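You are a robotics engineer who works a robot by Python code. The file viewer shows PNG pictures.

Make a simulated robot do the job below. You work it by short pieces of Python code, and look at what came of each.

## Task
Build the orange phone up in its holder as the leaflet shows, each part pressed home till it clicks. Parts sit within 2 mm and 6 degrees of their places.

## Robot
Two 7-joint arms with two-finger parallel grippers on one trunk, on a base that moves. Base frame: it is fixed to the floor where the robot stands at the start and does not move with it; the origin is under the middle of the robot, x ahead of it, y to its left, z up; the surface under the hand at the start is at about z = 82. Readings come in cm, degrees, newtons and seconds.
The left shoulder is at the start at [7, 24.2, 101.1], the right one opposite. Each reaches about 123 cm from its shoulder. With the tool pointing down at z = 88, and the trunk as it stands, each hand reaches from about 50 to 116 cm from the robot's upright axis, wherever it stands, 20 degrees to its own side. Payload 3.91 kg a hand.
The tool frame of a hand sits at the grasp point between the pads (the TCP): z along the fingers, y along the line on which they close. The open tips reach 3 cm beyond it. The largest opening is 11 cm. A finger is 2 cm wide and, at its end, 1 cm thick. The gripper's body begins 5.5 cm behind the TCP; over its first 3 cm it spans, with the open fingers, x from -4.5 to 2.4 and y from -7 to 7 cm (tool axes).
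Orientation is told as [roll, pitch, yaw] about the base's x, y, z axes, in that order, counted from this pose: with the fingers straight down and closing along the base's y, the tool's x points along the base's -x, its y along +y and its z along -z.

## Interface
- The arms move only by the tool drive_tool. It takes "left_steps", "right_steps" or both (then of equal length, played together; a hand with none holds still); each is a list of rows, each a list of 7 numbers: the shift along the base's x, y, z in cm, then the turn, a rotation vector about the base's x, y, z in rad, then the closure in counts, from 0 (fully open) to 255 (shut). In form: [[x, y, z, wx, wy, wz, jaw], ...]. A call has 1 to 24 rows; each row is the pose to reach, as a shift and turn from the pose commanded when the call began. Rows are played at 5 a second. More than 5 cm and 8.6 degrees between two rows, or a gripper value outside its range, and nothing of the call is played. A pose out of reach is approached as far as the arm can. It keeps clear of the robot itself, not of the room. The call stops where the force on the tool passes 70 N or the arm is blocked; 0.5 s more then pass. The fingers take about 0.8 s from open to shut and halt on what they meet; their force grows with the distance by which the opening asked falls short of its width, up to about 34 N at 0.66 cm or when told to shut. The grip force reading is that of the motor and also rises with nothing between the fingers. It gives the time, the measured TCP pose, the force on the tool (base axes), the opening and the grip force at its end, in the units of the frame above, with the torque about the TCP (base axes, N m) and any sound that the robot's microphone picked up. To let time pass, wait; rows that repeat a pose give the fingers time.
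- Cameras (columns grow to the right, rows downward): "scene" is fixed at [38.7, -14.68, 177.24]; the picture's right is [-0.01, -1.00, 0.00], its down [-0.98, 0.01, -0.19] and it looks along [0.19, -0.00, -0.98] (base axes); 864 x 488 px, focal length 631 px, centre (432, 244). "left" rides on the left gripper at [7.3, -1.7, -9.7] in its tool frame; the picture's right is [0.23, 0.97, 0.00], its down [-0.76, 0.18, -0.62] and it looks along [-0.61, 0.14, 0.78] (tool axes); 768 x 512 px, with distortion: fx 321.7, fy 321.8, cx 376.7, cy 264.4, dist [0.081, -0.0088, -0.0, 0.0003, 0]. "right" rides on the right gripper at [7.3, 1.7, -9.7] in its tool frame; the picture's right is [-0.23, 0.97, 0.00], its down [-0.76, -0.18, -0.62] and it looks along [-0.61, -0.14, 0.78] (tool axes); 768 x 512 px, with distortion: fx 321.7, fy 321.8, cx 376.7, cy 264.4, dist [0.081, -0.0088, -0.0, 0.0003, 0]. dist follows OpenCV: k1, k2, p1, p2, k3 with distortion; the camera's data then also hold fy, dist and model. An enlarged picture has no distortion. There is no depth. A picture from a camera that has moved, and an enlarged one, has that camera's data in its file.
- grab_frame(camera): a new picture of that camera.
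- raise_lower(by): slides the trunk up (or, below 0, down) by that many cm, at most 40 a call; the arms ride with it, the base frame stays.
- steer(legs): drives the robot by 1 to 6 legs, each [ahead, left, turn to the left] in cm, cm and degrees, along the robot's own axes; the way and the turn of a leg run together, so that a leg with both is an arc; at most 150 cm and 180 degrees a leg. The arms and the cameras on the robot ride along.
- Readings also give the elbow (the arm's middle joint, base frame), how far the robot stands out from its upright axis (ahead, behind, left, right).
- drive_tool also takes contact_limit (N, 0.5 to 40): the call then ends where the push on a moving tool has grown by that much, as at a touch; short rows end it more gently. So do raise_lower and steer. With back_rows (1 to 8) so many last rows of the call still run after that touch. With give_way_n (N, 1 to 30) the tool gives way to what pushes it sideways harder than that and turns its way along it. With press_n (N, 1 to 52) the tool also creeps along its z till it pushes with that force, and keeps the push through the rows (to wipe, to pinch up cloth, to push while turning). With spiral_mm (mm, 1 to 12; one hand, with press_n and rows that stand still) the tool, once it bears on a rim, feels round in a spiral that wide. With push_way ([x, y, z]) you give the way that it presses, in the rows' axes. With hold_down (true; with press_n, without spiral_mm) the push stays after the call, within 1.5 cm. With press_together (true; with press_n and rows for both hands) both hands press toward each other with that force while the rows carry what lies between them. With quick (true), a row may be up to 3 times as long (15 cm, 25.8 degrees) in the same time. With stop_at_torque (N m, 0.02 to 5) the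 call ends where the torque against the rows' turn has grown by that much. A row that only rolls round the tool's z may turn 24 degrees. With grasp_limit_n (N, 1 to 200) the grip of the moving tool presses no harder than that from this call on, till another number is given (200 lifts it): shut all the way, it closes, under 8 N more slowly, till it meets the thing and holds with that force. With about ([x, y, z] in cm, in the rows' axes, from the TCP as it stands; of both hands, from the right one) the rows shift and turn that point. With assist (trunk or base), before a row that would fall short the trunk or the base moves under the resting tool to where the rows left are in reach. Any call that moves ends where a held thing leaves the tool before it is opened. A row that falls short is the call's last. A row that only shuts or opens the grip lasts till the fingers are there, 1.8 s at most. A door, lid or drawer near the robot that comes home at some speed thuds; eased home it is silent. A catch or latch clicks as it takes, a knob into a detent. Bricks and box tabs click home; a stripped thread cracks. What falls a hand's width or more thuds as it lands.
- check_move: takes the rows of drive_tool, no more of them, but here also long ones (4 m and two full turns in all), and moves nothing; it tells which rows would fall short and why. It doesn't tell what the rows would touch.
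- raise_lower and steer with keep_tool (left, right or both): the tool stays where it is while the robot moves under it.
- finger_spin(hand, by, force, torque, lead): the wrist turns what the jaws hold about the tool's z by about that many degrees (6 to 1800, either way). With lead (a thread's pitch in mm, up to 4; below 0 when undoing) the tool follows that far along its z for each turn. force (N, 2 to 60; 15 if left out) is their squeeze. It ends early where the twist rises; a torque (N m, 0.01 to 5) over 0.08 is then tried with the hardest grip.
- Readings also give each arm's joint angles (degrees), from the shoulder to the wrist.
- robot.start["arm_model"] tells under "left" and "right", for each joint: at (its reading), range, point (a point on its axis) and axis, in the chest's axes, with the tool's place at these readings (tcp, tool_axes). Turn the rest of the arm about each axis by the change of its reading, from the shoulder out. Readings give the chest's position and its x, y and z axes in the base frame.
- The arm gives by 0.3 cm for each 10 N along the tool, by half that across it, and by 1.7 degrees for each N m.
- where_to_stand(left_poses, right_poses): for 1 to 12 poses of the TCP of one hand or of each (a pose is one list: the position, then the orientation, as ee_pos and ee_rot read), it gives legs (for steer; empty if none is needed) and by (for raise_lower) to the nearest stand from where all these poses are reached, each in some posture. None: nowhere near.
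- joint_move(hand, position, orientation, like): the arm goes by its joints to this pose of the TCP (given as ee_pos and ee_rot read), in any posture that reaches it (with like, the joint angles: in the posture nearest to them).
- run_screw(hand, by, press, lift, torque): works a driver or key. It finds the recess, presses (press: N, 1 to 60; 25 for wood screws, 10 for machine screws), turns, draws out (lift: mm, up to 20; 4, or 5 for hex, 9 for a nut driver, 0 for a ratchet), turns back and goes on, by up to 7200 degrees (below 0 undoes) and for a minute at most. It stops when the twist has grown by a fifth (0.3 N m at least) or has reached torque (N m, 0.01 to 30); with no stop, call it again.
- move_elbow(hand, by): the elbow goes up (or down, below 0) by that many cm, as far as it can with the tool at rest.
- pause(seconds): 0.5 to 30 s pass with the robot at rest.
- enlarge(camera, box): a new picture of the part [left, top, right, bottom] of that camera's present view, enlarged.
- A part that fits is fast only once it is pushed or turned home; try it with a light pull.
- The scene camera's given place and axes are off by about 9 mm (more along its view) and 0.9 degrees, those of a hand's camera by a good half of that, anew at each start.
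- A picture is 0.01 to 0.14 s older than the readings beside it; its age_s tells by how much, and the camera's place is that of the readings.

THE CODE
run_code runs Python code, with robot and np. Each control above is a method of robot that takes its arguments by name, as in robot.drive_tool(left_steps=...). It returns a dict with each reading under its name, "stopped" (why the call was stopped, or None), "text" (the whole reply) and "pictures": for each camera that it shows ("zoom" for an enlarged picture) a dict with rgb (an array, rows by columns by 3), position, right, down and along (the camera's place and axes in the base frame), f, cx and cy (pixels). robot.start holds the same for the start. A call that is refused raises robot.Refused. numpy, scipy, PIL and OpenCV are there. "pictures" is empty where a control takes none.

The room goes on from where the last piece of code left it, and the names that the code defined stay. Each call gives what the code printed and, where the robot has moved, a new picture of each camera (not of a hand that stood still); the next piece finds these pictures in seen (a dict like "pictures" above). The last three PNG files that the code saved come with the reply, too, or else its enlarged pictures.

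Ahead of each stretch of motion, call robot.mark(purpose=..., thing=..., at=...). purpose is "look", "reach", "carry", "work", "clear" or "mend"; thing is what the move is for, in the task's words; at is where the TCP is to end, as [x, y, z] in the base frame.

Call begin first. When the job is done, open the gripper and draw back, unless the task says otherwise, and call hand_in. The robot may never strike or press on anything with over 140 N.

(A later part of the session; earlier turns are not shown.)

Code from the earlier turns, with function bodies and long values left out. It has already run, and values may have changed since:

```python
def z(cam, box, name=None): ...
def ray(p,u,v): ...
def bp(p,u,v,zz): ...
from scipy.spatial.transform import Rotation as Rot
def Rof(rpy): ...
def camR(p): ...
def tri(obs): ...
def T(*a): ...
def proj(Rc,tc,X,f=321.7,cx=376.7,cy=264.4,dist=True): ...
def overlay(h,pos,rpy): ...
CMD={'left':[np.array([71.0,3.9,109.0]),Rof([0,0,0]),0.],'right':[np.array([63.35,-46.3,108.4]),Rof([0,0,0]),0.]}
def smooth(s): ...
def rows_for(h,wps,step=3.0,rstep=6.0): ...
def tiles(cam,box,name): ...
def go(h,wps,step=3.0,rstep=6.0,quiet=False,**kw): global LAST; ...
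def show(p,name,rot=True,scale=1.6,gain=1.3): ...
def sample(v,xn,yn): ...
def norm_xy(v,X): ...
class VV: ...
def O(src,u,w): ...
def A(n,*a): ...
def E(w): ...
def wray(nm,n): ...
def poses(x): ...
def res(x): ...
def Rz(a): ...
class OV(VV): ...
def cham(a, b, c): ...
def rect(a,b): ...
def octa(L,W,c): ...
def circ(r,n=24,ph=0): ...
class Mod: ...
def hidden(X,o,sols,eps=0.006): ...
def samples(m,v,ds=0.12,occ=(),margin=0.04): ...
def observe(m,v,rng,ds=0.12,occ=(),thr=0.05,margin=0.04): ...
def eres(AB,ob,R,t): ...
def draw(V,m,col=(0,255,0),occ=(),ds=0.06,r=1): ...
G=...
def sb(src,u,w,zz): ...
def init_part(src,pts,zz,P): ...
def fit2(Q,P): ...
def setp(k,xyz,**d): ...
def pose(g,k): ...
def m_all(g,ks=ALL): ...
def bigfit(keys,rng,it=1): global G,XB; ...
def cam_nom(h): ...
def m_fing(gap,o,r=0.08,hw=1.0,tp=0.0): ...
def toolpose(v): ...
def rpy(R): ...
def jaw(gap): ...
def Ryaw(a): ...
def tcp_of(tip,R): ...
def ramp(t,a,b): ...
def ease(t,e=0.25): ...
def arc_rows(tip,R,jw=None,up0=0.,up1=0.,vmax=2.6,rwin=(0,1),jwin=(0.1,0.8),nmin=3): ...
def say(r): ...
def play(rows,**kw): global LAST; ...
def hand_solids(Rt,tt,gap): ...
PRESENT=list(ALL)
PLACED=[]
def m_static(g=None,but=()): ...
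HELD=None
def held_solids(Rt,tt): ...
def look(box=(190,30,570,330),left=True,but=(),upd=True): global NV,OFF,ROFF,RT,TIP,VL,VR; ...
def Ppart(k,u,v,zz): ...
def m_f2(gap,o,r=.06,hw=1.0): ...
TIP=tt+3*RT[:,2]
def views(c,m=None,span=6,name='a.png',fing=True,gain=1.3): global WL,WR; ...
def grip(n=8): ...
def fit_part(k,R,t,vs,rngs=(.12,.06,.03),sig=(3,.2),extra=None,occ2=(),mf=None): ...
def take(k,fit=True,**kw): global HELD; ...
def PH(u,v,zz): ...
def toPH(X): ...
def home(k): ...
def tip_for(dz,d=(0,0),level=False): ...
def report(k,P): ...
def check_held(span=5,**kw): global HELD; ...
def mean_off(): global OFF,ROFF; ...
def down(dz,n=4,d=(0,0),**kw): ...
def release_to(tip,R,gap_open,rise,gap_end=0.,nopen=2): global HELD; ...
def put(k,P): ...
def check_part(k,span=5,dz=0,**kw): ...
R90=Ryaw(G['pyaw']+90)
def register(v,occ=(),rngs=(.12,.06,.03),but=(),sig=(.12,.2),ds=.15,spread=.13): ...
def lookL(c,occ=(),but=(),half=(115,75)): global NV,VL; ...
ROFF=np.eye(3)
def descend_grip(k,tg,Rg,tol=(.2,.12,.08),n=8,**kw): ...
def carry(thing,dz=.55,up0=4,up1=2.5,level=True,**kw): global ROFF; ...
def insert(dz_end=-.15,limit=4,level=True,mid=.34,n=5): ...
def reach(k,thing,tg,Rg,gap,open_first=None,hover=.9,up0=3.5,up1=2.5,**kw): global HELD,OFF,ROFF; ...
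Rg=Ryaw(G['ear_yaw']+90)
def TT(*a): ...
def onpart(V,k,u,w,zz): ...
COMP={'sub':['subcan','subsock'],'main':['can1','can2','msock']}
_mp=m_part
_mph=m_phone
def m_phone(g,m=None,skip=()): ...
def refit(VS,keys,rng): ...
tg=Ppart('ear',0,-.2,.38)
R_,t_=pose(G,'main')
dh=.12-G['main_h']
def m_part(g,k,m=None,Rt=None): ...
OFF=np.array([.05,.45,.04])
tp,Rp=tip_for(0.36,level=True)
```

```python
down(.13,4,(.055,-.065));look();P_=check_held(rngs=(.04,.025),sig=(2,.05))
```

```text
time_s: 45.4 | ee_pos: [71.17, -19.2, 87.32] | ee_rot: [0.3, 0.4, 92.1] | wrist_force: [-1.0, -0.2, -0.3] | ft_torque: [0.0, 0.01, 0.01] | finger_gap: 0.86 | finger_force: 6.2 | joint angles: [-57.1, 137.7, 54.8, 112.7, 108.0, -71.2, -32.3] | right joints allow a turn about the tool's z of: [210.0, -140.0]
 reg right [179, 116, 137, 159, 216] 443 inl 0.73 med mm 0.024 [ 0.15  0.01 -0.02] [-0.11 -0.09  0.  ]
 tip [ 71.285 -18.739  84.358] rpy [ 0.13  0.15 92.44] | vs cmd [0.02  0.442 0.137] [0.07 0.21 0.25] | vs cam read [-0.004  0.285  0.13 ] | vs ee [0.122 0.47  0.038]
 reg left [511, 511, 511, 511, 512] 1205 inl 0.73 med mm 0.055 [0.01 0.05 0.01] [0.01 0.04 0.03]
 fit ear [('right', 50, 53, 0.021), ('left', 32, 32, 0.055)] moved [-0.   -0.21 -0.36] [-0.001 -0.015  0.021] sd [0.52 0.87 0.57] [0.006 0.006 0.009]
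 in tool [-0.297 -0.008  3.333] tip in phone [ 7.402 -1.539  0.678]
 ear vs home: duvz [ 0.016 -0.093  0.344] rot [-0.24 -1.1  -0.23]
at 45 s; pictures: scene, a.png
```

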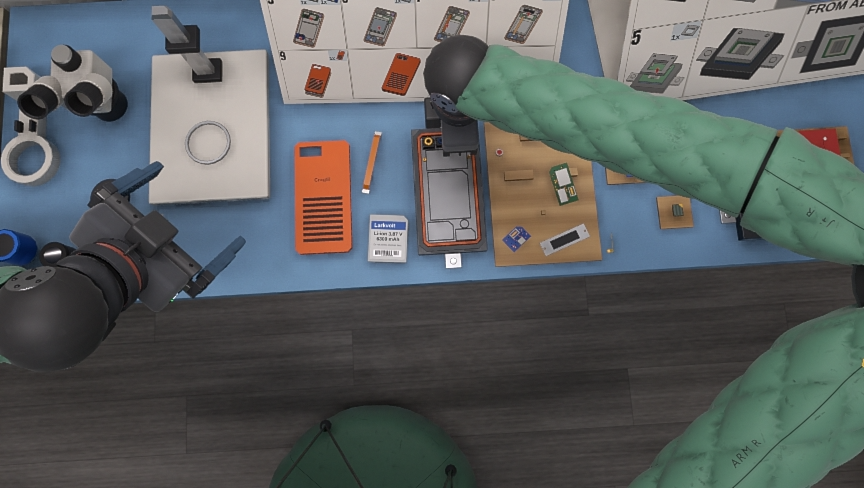

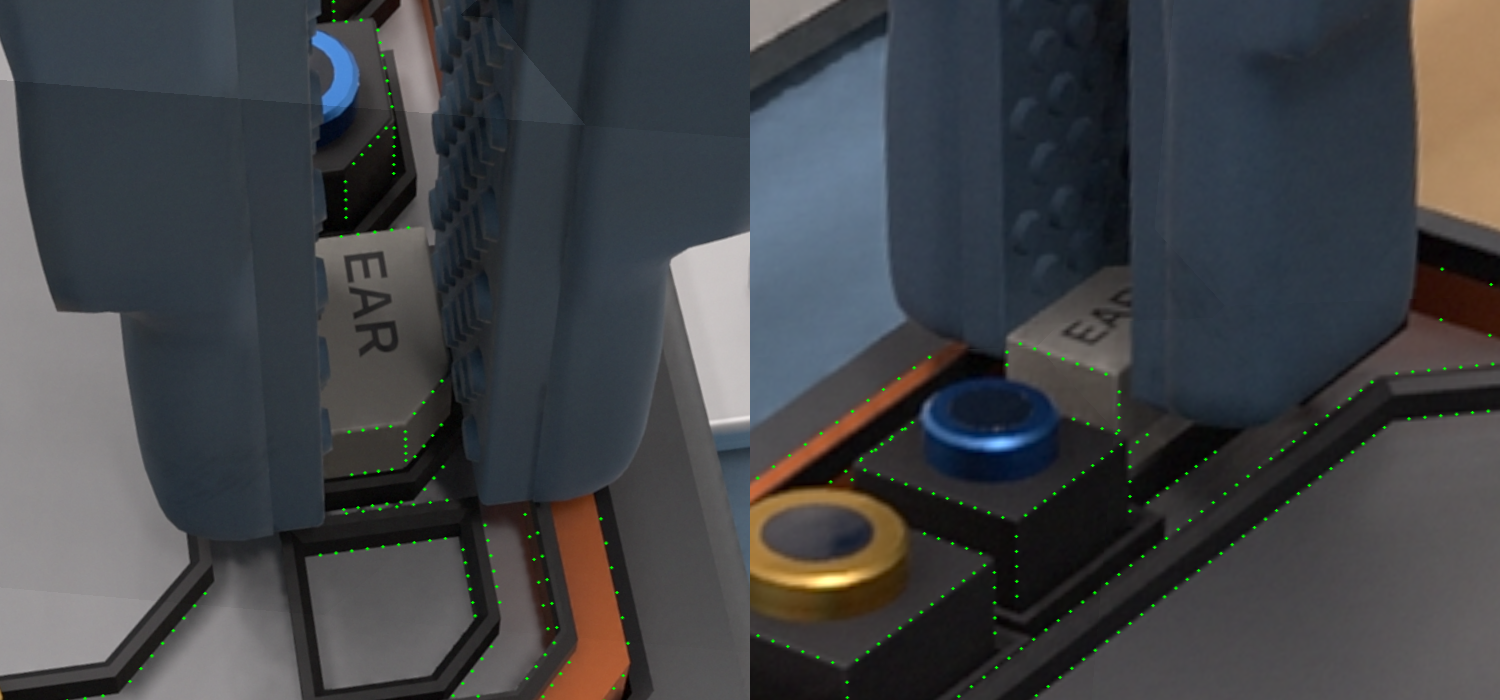

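```python
j=255.;play([[0,.055,0,0,0,0,j],[0,.055,-.03,0,0,0,j],[0,.055,-.08,0,0,0,j],[0,.055,-.12,0,0,0,j]]);look();P_=check_held(rngs=(.04,.025),sig=(2,.05))
```

```text
time_s: 46.3 | ee_pos: [71.39, -19.07, 87.21] | ee_rot: [0.3, 0.4, 92.1] | wrist_force: [-0.3, -1.4, 1.8] | ft_torque: [-0.01, 0.02, 0.0] | finger_gap: 0.86 | finger_force: 5.9 | joint angles: [-57.2, 137.8, 54.8, 112.6, 108.0, -71.1, -32.4] | right joints allow a turn about the tool's z of: [210.0, -140.0]
 reg right [185, 191, 257, 61, 141] 415 inl 0.94 med mm 0.012 [0.   0.03 0.08] [-0.15  0.06 -0.03]
 tip [ 71.322 -18.691  84.344] rpy [ 0.16  0.38 92.47] | vs cmd [0.057 0.447 0.243] [-0.16  0.22  0.28] | vs cam read [-0.107  0.381  0.086] | vs ee [-0.061  0.399  0.134]
 reg left [525, 530, 525, 527, 524] 1192 inl 0.70 med mm 0.061 [-0.01 -0.06  0.09] [-0.14  0.02 -0.03]
 fit ear [('right', 45, 53, 0.02), ('left', 27, 27, 0.072)] moved [-0.02  0.2   0.38] [ 0.003  0.02  -0.029] sd [0.53 0.91 0.69] [0.006 0.006 0.009]
 in tool [-0.317 -0.011  3.361] tip in phone [ 7.441 -1.493  0.663]
 ear vs home: duvz [ 0.057 -0.029  0.3  ] rot [-0.47 -0.88  0.18]
at 46 s; pictures: scene, a.png
```

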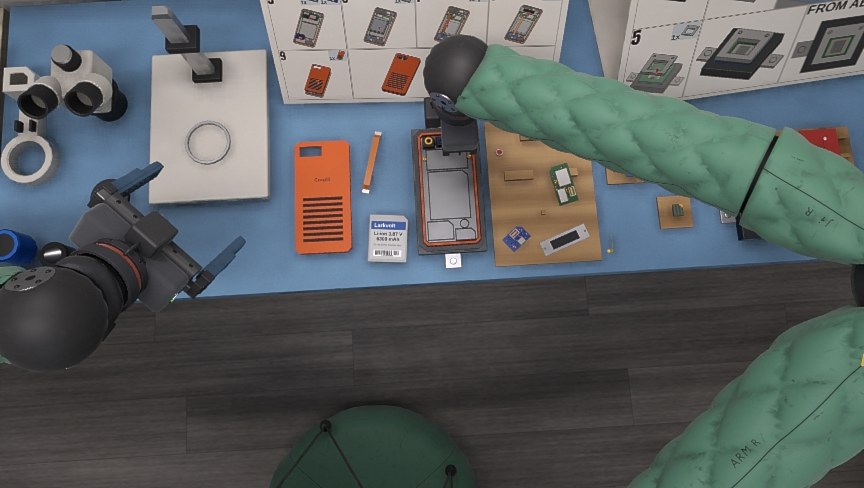

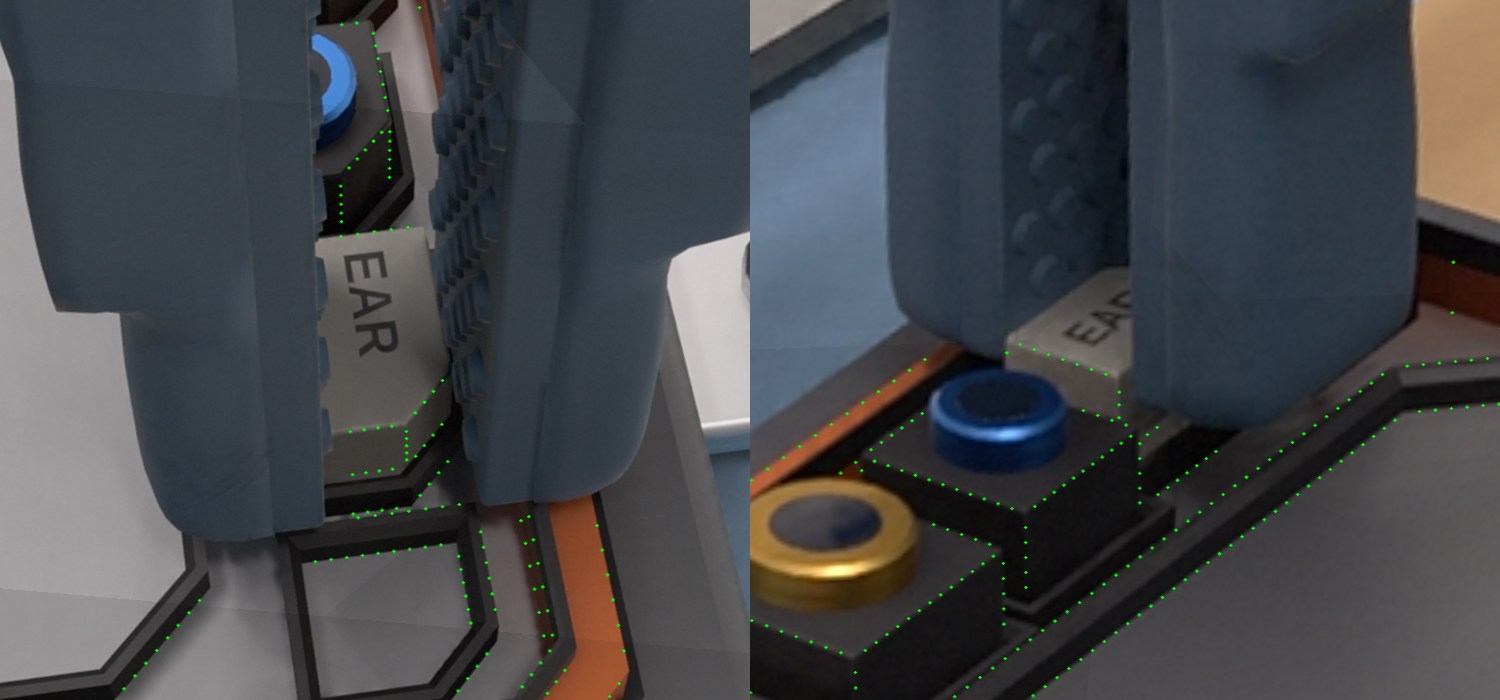

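```python
def let_go(gap,dz=.05):
    global HELD
    k=HELD[0];HELD=None;put(k,home(k));PRESENT.append(k);PLACED.append(k)
    return play([[0,0,0,0,0,0,jaw(gap)],[0,0,dz,0,0,0,jaw(gap)]])
let_go(1.4);look(but=('ear',));P_=check_part('ear',dz=.17,rngs=(.1,.05,.025),sig=(4,.1))
```

```text
time_s: 47.1 | ee_pos: [71.4, -19.04, 87.23] | ee_rot: [0.3, 0.4, 92.4] | wrist_force: [-2.2, -0.8, 2.4] | ft_torque: [0.01, -0.01, -0.06] | finger_gap: 1.33 | finger_force: 0.0 | joint angles: [-57.1, 137.8, 54.8, 112.5, 108.2, -71.2, -32.5] | right joints allow a turn about the tool's z of: [210.0, -140.0]
 reg right [307, 77, 87, 232, 257] 505 inl 0.88 med mm 0.017 [-0.1   0.03  0.05] [ 0.   -0.09 -0.03]
 tip [ 71.322 -18.671  84.352] rpy [ 0.31  0.36 92.47] | vs cmd [0.065 0.466 0.201] [-0.14  0.38  0.28] | vs cam read [-0.017  0.239  0.063] | vs ee [-0.063  0.388  0.122]
 reg left [493, 490, 492, 489, 491] 1193 inl 0.66 med mm 0.064 [-0.   -0.04  0.11] [-0.1   0.01 -0.05]
 fit ear [('right', 92, 97, 0.032), ('left', 34, 34, 0.046)] moved [-0.14 -0.33 -0.37] [-0.004  0.006 -0.042] sd [0.46 0.73 0.36] [0.003 0.006 0.008]
 ear vs home: duvz [-0.001  0.005  0.128] rot [-0.16 -0.32 -0.37]
 tip in phone [ 7.441 -1.473  0.672]
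at 47 s; pictures: scene, right, a.png
```

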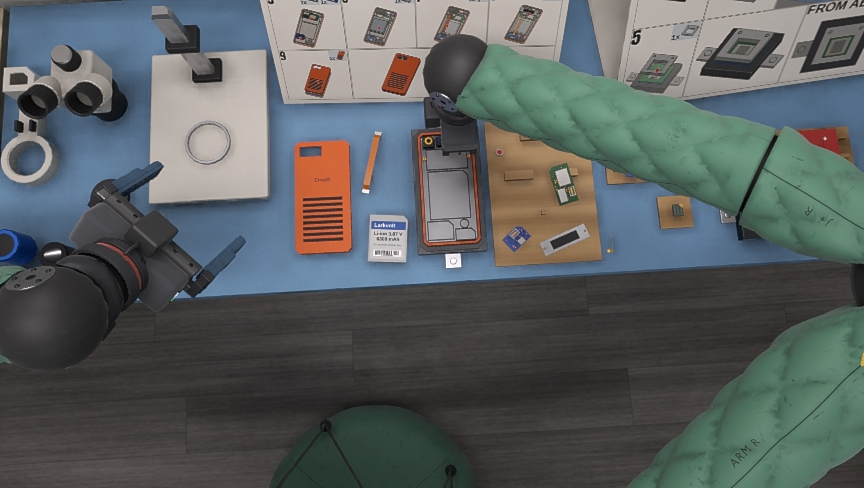

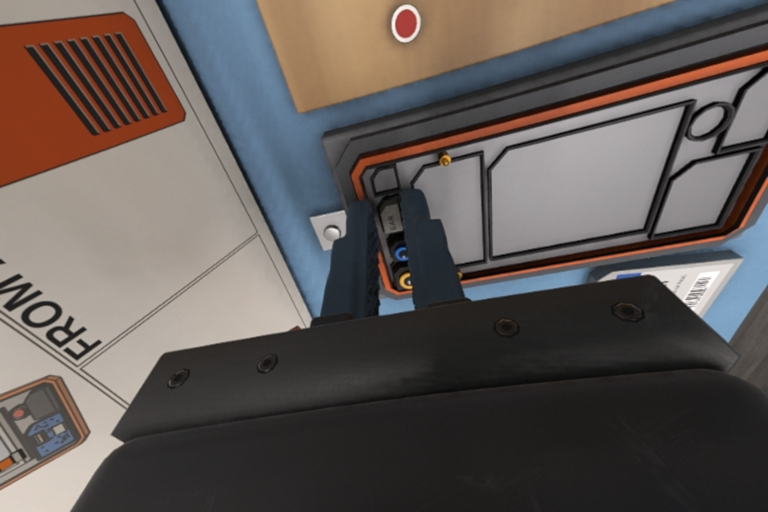

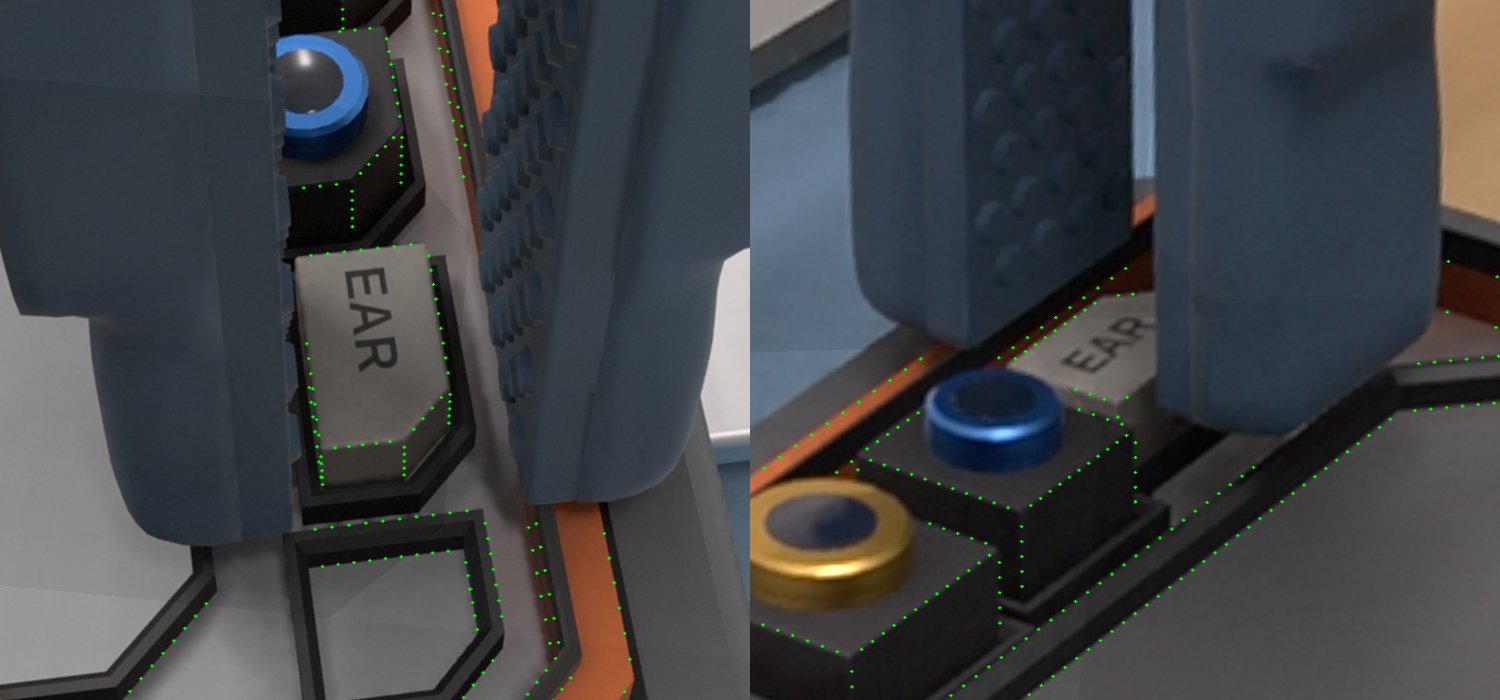

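```python
OFFM=np.array([.06,.43,.11])
def over(tip,R=None,gap_end=0.):
    global OFF,ROFF
    p0,Ra,j0=CMD['right'];R=Ra if R is None else R;OFF=OFFM.copy();ROFF=np.eye(3);D=tcp_of(tip,R)-p0;rv=Rot.from_matrix(R@Ra.T).as_rotvec();je=jaw(gap_end)
    return play([[0,0,D[2]*.5,0,0,0,j0],[0,0,D[2],*(rv*.2),j0],[D[0]*.35,D[1]*.35,D[2],*(rv*.5),j0],[D[0]*.8,D[1]*.8,D[2],*(rv*.85),(j0+je)/2],[*D,*rv,je]])
def press(ztop,N=7):
    dz=toPH(TIP)[2]-ztop+0.033*N
    return down(dz,7,contact_limit=N+8)
robot.mark(purpose='work',thing='earpiece',at=tcp_of(PH(7.02,-1.35,G['zf']+.6),R90).round(1).tolist())
over(PH(7.02,-1.35,G['zf']+1.15),R90);look(left=False,but=('ear',));e=toPH(TIP);print(e)
if abs(e[0]-7.02)<.15 and abs(e[1]+1.35)<.2:
    press(.6);look(but=('ear',));print(toPH(TIP));views(PH(7.3,-1.15,84.2),m_static())
```

```text
time_s: 48.5 | ee_pos: [70.9, -18.99, 87.94] | ee_rot: [-0.1, -0.1, 92.8] | wrist_force: [0.8, 0.1, 1.3] | ft_torque: [-0.02, -0.02, 0.01] | finger_gap: 0.0 | finger_force: 12.8 | joint angles: [-56.6, 137.4, 55.0, 113.3, 108.3, -71.0, -32.6] | right joints allow a turn about the tool's z of: [210.0, -140.0]
 reg right [315, 304, 265, 161, 187] 492 inl 0.91 med mm 0.015 [0.05 0.02 0.04] [ 0.06  0.05 -0.06]
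 tip [ 70.829 -18.569  84.88 ] rpy [-6.000e-02 -1.100e-01  9.296e+01] | vs cmd [-0.009  0.424  0.16 ] [ 0.12 -0.06  0.14] | vs cam read [0.036 0.367 0.03 ] | vs ee [-0.074  0.415 -0.06 ]
[ 6.95411169 -1.34667911  1.19958945]
time_s: 50.2 | ee_pos: [70.84, -19.01, 87.17] | ee_rot: [-0.1, 0.0, 92.8] | wrist_force: [0.2, -4.2, 7.2] | ft_torque: [-0.09, -0.03, -0.01] | finger_gap: 0.0 | finger_force: 12.7 | joint angles: [-56.9, 137.5, 54.7, 113.4, 107.8, -70.5, -32.4] | right joints allow a turn about the tool's z of: [210.0, -140.0] | heard: snap
 reg right [223, 172, 223, 65, 106] 429 inl 0.84 med mm 0.017 [-0.    0.04  0.1 ] [-0.04  0.09  0.02]
 tip [ 70.806 -18.636  84.295] rpy [-9.000e-02 -5.000e-02  9.291e+01] | vs cmd [-0.033  0.36   0.405] [ 0.05 -0.08  0.1 ] | vs cam read [-0.048  0.417  0.085] | vs ee [-0.038  0.371  0.125]
 reg left [464, 460, 463, 461, 464] 1192 inl 0.63 med mm 0.068 [ 0.01 -0.05  0.08] [-0.14  0.   -0.01]
[ 6.92842214 -1.41292793  0.61461195]
at 50 s; pictures: scene, right, a.png
```

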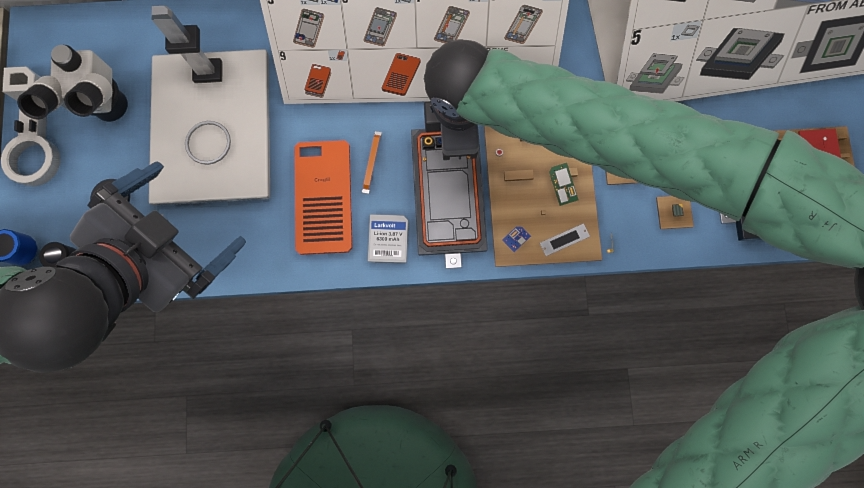

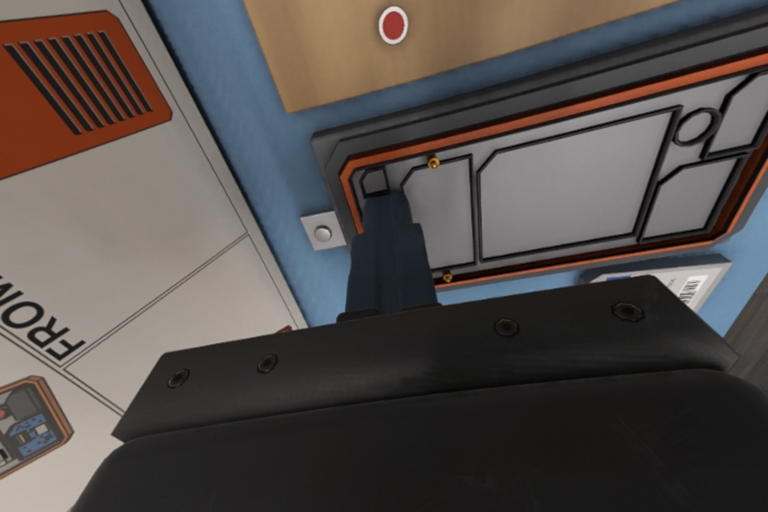

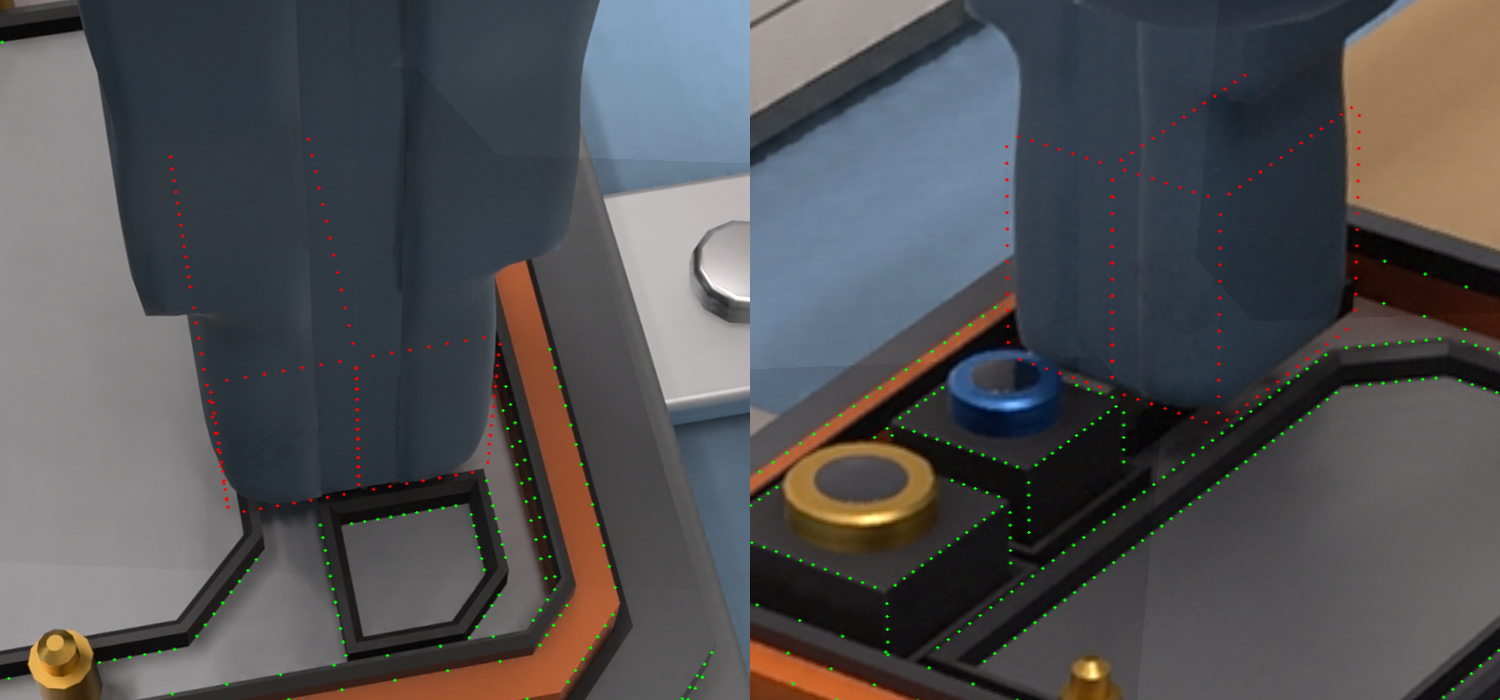

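```python
MODE='all'
def m_holder(g,m):
    m.at(Rz(g['pyaw']),[g['px'],g['py'],0]);P=octa(g['L']+g['hd'],g['W']+g['hd'],g['hc']);m.ring(P,g['hz'],1);m.ring(P,g['hz0'],1);return m
def m_static(g=None,but=(),mode='all'):
    g=g or G;full=m_phone(g,skip=PLACED)
    for k in PRESENT:
        if k not in but: m_part(g,k,full)
    if mode=='all': return full
    m=_mph(g,skip=PLACED) if mode=='phone' else m_holder(g,Mod())
    for k in PRESENT:
        if k not in but and (k in PLACED)==(mode=='phone'): m_part(g,k,m)
    if mode=='table': EXTRA(m)
    m.sol=full.sol;return m
EXTRA=lambda m:None
import inspect
_reg=register;_ms=m_static
def register(v,occ=(),rngs=(.12,.06,.03),but=(),sig=(.12,.2),ds=.15,spread=.13):
    global m_static
    m_static=lambda but=():_ms(but=but,mode=MODE)
    try: _reg(v,occ,rngs,but,sig,ds,spread)
    finally: m_static=_ms
MODE='table';OFF=OFFM.copy()
Rg=Ryaw(G['F_yaw']);tg=Ppart('F',.66,0,.50)
reach('F','front camera',tg,Rg,1.45,hover=.85)
```

```text
20 every row is in reach
time_s: 54.4 | ee_pos: [74.22, -32.53, 86.93] | ee_rot: [0.1, -0.1, -20.3] | wrist_force: [-0.4, 0.5, -0.4] | ft_torque: [-0.01, 0.0, 0.01] | finger_gap: 1.52 | finger_force: 0.1 | joint angles: [-47.2, 133.2, 38.5, 108.3, 112.5, -66.0, 64.2] | right joints allow a turn about the tool's z of: [110.0, -240.0]
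 reg right [100, 43, 90, 94, 96] 300 inl 0.71 med mm 0.065 [-0.02 -0.05  0.08] [-0.05  0.02  0.05]
 tip [ 74.279 -32.113  83.941] rpy [  0.04  -0.08 -20.24] | vs cmd [0.097 0.267 0.126] [ 0.01 -0.09 -0.04] | vs cam read [-0.049  0.389  0.129] | vs ee [0.054 0.416 0.011]
 reg left [263, 263, 263, 263, 263] 693 inl 0.70 med mm 0.059 [-0.01  0.05  0.02] [ 0.   -0.   -0.01]
err [ 0.042 -0.162  0.866]
at 54 s; pictures: scene, right, b.png
```

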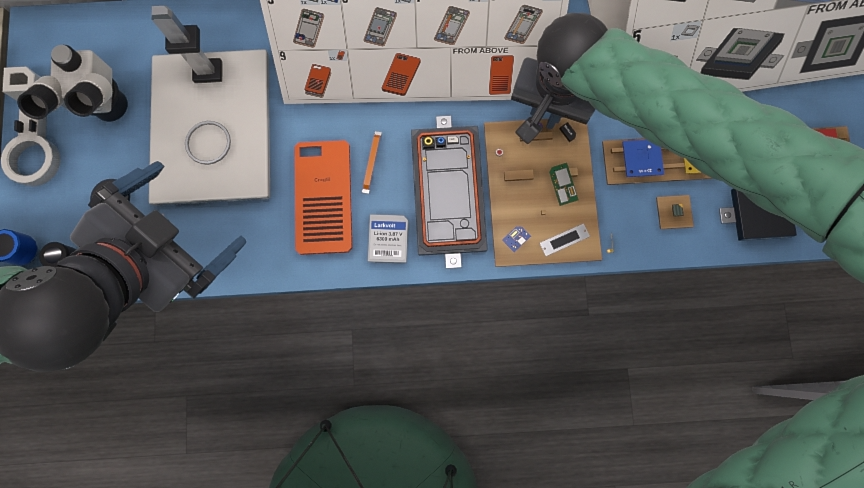

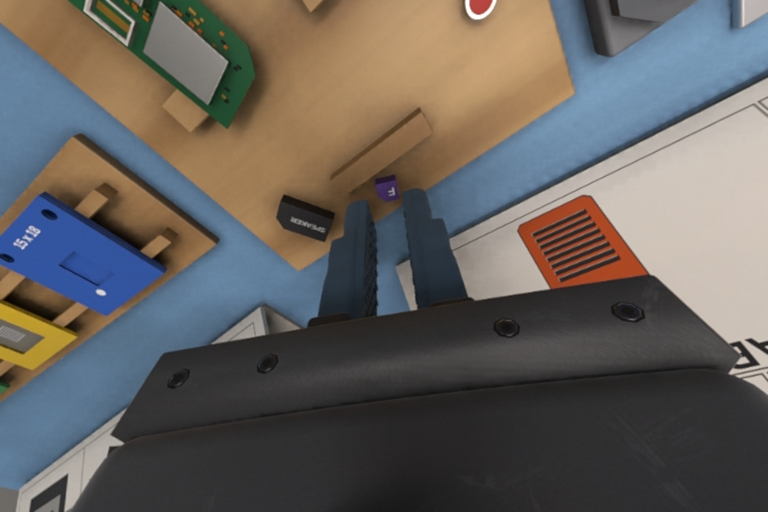

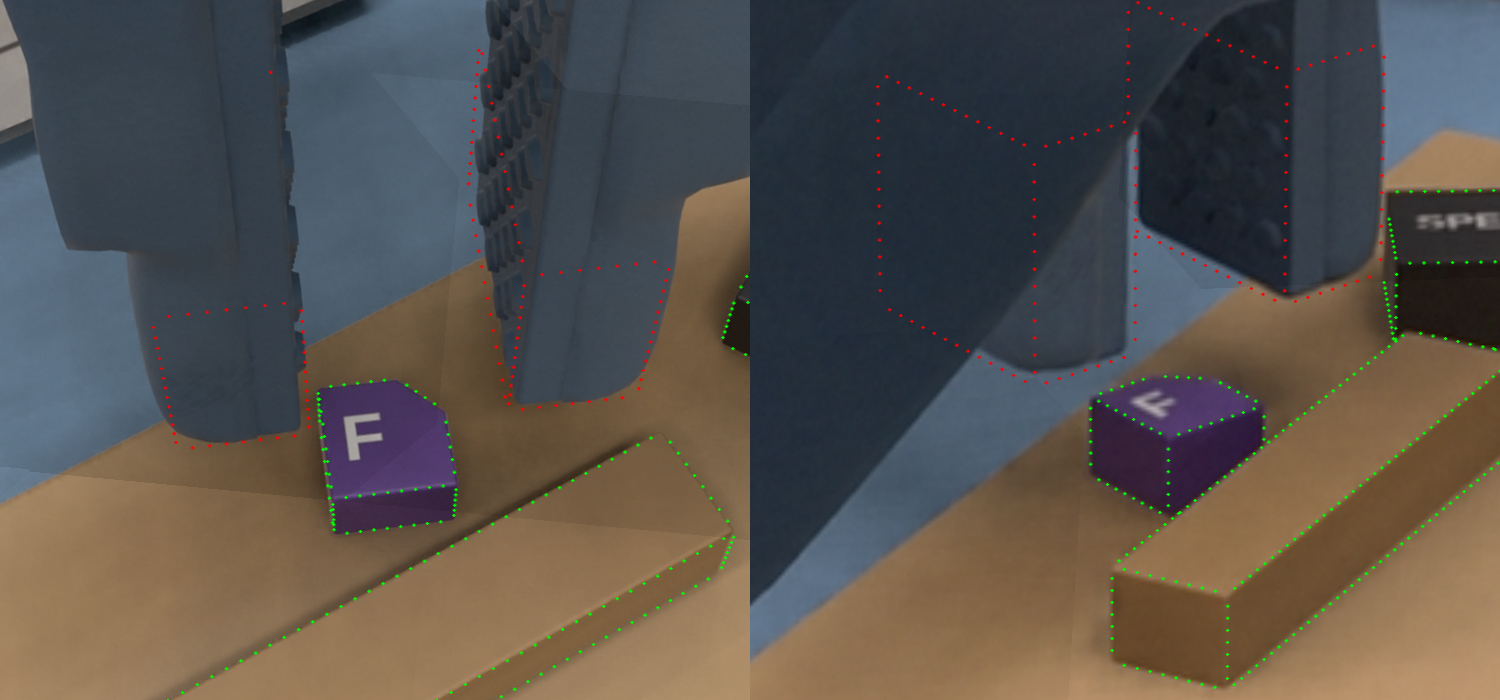

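```python
def blend(w=.6):
    global OFF
    OFF=w*OFF+(1-w)*OFFM
blend();descend_grip('F',tg,Rg,tol=(.13,.13,.06))
```

```text
time_s: 55.5 | ee_pos: [74.17, -32.35, 85.93] | ee_rot: [0.0, -0.1, -20.3] | wrist_force: [0.2, 1.4, -0.1] | ft_torque: [-0.01, -0.01, -0.03] | finger_gap: 1.52 | finger_force: 0.2 | joint angles: [-47.9, 133.5, 38.3, 108.5, 112.0, -65.2, 64.6] | right joints allow a turn about the tool's z of: [110.0, -240.0]
 reg right [26, 95, 22, 95, 37] 266 inl 0.79 med mm 0.057 [ 0.04 -0.02 -0.05] [0.22 0.04 0.05]
 tip [ 74.233 -31.892  83.025] rpy [  0.05  -0.18 -20.1 ] | vs cmd [0.068 0.392 0.05 ] [ 0.   -0.28  0.05] | vs cam read [0.191 0.417 0.143] | vs ee [0.053 0.459 0.095]
 err in tool axes [0.024 0.054 0.05 ]
time_s: 56.5 | ee_pos: [74.17, -32.31, 85.91] | ee_rot: [0.0, 0.0, -20.3] | wrist_force: [0.8, 0.1, 0.0] | mean force: [-0.06, -0.02, -0.14] | ft_torque: [0.0, 0.01, -0.04] | finger_gap: 0.94 | finger_force: 4.9 | joint angles: [-47.9, 133.5, 38.3, 108.4, 112.2, -65.2, 64.5] | right joints allow a turn about the tool's z of: [110.0, -240.0]
 reg right [87, 38, 35, 90, 33] 258 inl 0.68 med mm 0.057 [-0.09 -0.04 -0.03] [ 0.07 -0.1   0.02]
 tip [ 74.226 -31.843  83.016] rpy [ 1.10e-01  1.00e-02 -2.01e+01] | vs cmd [0.069 0.435 0.042] [ 0.12 -0.12  0.05] | vs cam read [0.135 0.271 0.143] | vs ee [0.054 0.462 0.106]
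 reg left [266, 266, 266, 267, 266] 674 inl 0.70 med mm 0.060 [-0.01  0.05  0.01] [ 0.01 -0.   -0.02]
 fit F [('right', 75, 75, 0.046), ('left', 56, 59, 0.107)] moved [-1.01 -0.53 -0.46] [0.03  0.086 0.051] sd [0.91 0.58 0.74] [0.006 0.007 0.011]
 in tool [ 0.606 -0.013  3.391]
at 57 s; pictures: scene, right, a.png
```

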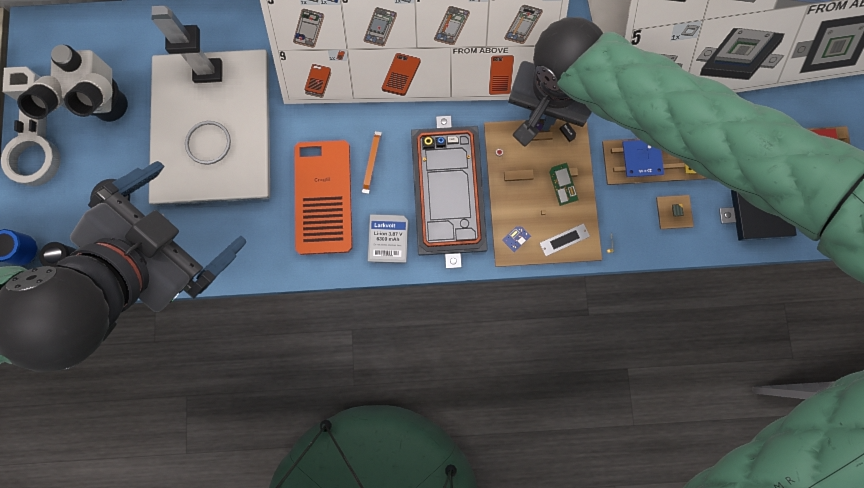

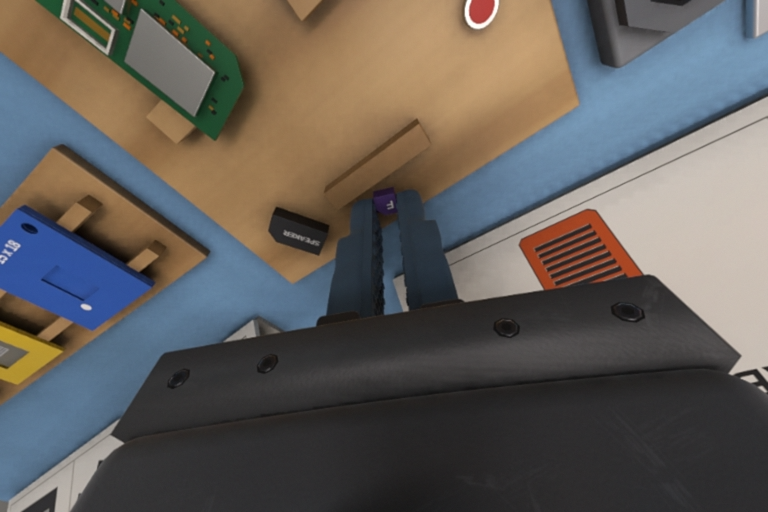

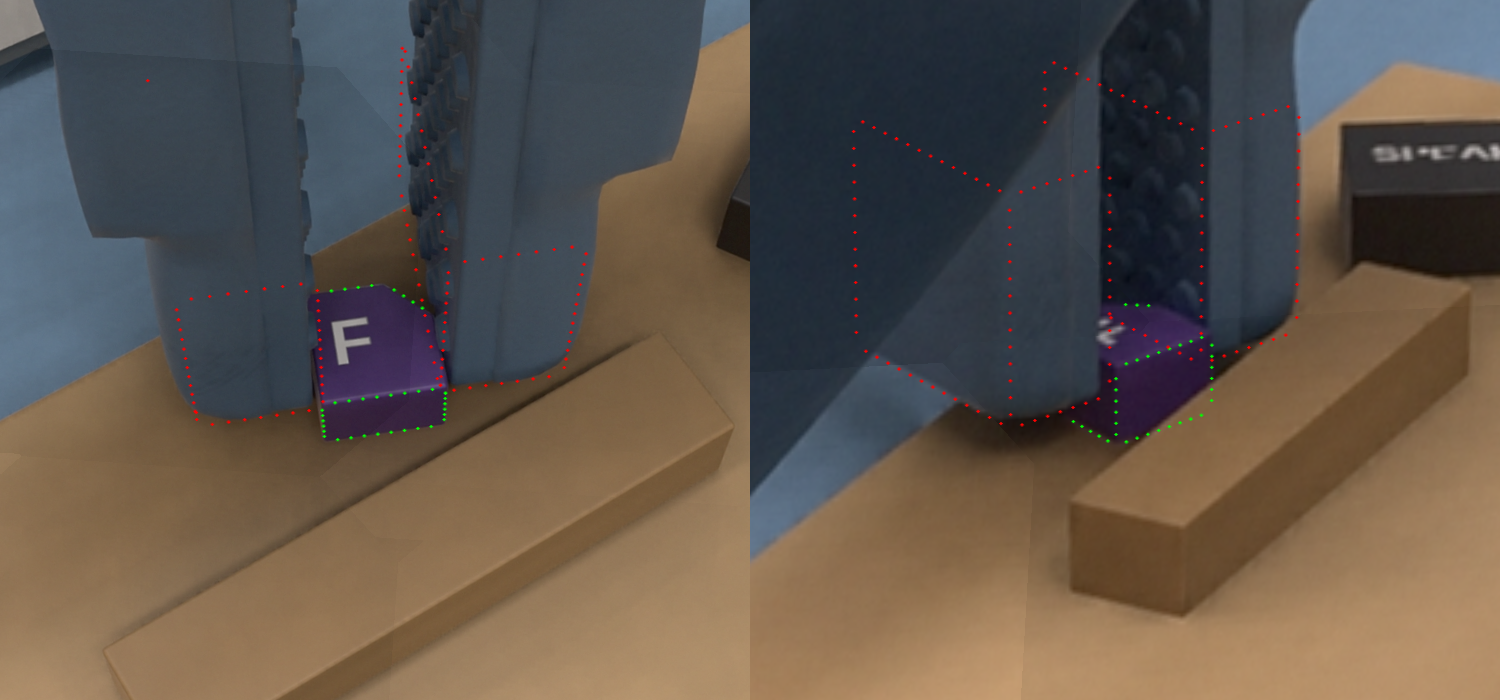

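```python
MODE='phone';OFF=OFFM.copy();P_=carry('front camera',dz=.7)
```

```text
11 [0.  0.  3.4] every row is in reach
time_s: 59.2 | ee_pos: [71.63, -20.49, 87.75] | ee_rot: [0.0, -0.2, 3.4] | wrist_force: [-0.3, -0.2, 0.2] | ft_torque: [0.01, -0.02, 0.03] | finger_gap: 0.94 | finger_force: 5.3 | joint angles: [-50.1, 140.5, 45.6, 112.4, 113.0, -65.0, 52.7] | right joints allow a turn about the tool's z of: [120.0, -230.0]
 reg right [330, 182, 211, 81, 188] 593 inl 0.96 med mm 0.012 [ 0.03 -0.02  0.02] [-0.09  0.02 -0.01]
 tip [ 71.656 -20.002  84.825] rpy [-0.08 -0.24  3.39] | vs cmd [-0.147  0.486  0.164] [-0.07 -0.25  0.01] | vs cam read [0.008 0.368 0.114] | vs ee [0.013 0.492 0.075]
 reg left [414, 413, 414, 414, 414] 731 inl 0.90 med mm 0.031 [-0.01  0.   -0.02] [-0.04  0.04 -0.01]
 fit F [('right', 77, 77, 0.037), ('left', 66, 66, 0.044)] moved [-0.37 -0.33 -0.5 ] [-0.021  0.009  0.038] sd [1.09 0.65 0.73] [0.006 0.006 0.011]
 in tool [ 0.623 -0.006  3.353] tip in phone [ 7.71  -2.818  1.145]
 F vs home: duvz [-0.207  0.067  0.79 ] rot [-1.34 -1.41 -0.48]
at 59 s; pictures: scene, right, a.png
```

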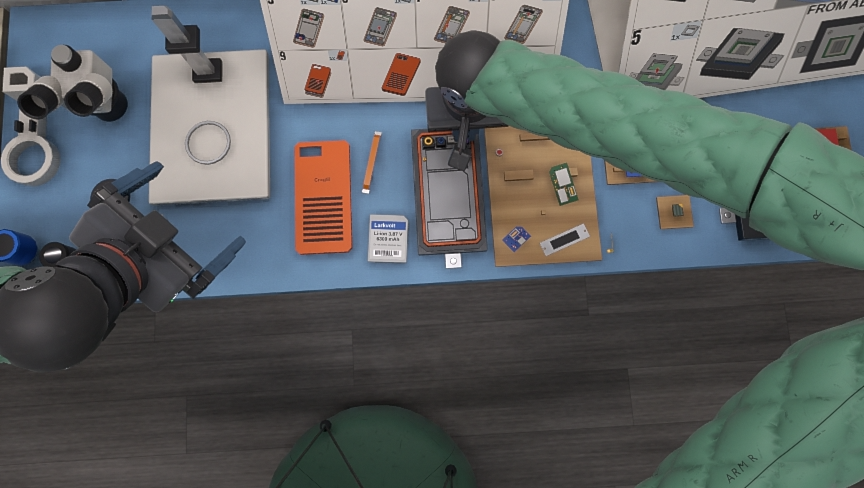

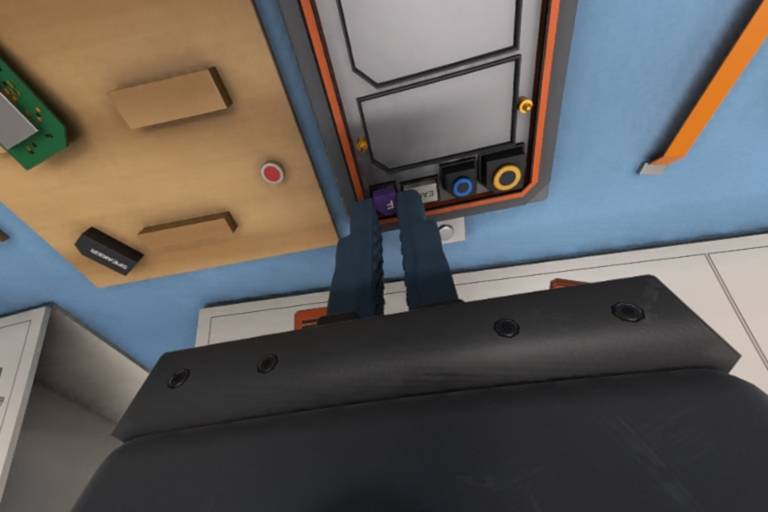

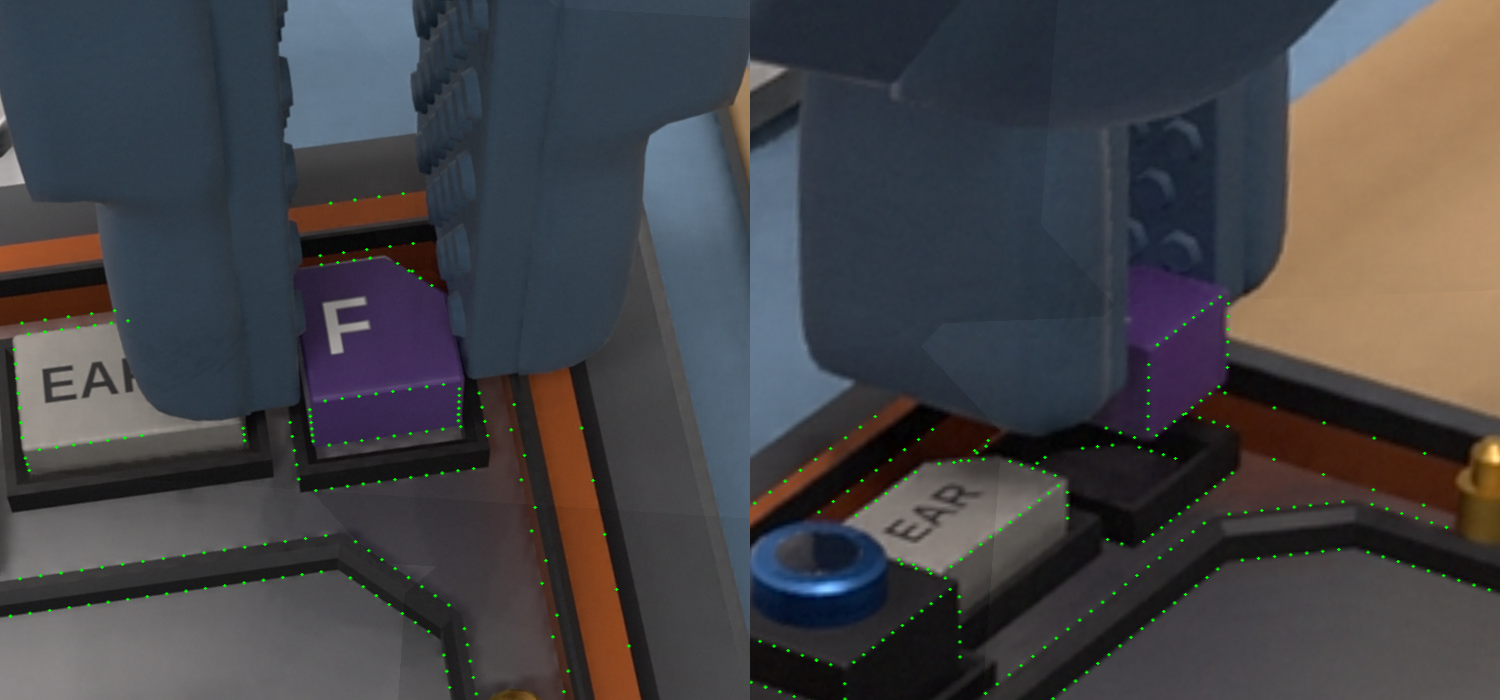

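```python
blend(.55);tp,Rp=tip_for(0.38,level=True);play(arc_rows(tp,Rp,nmin=4));look();P_=check_held(rngs=(.06,.04,.025),sig=(2,.08))
```

```text
time_s: 60.1 | ee_pos: [71.76, -20.45, 87.22] | ee_rot: [0.1, 0.4, 3.8] | wrist_force: [-0.6, -0.3, 0.1] | ft_torque: [0.03, 0.01, 0.01] | finger_gap: 0.94 | finger_force: 5.2 | joint angles: [-50.7, 140.7, 45.6, 111.9, 113.2, -65.1, 51.8] | right joints allow a turn about the tool's z of: [120.0, -220.0]
 reg right [317, 116, 139, 93, 135] 575 inl 0.94 med mm 0.013 [-0.    0.   -0.01] [-0.    0.02 -0.05]
 tip [ 71.848 -20.077  84.338] rpy [0.02 0.33 3.87] | vs cmd [-0.056  0.438  0.065] [-0.07  0.08  0.01] | vs cam read [0.052 0.376 0.07 ] | vs ee [0.105 0.373 0.118]
 reg left [412, 413, 412, 412, 411] 714 inl 0.91 med mm 0.025 [-0.   -0.   -0.01] [-0.02  0.04 -0.02]
 fit F [('right', 77, 77, 0.04), ('left', 65, 66, 0.05)] moved [0.46 0.03 0.29] [-0.002 -0.007  0.005] sd [0.92 0.59 0.62] [0.007 0.006 0.012]
 in tool [ 0.626 -0.008  3.348] tip in phone [ 7.898 -2.903  0.658]
 F vs home: duvz [-0.025 -0.024  0.314] rot [-0.79 -0.84  0.3 ]
at 60 s; pictures: scene, right, a.png
```

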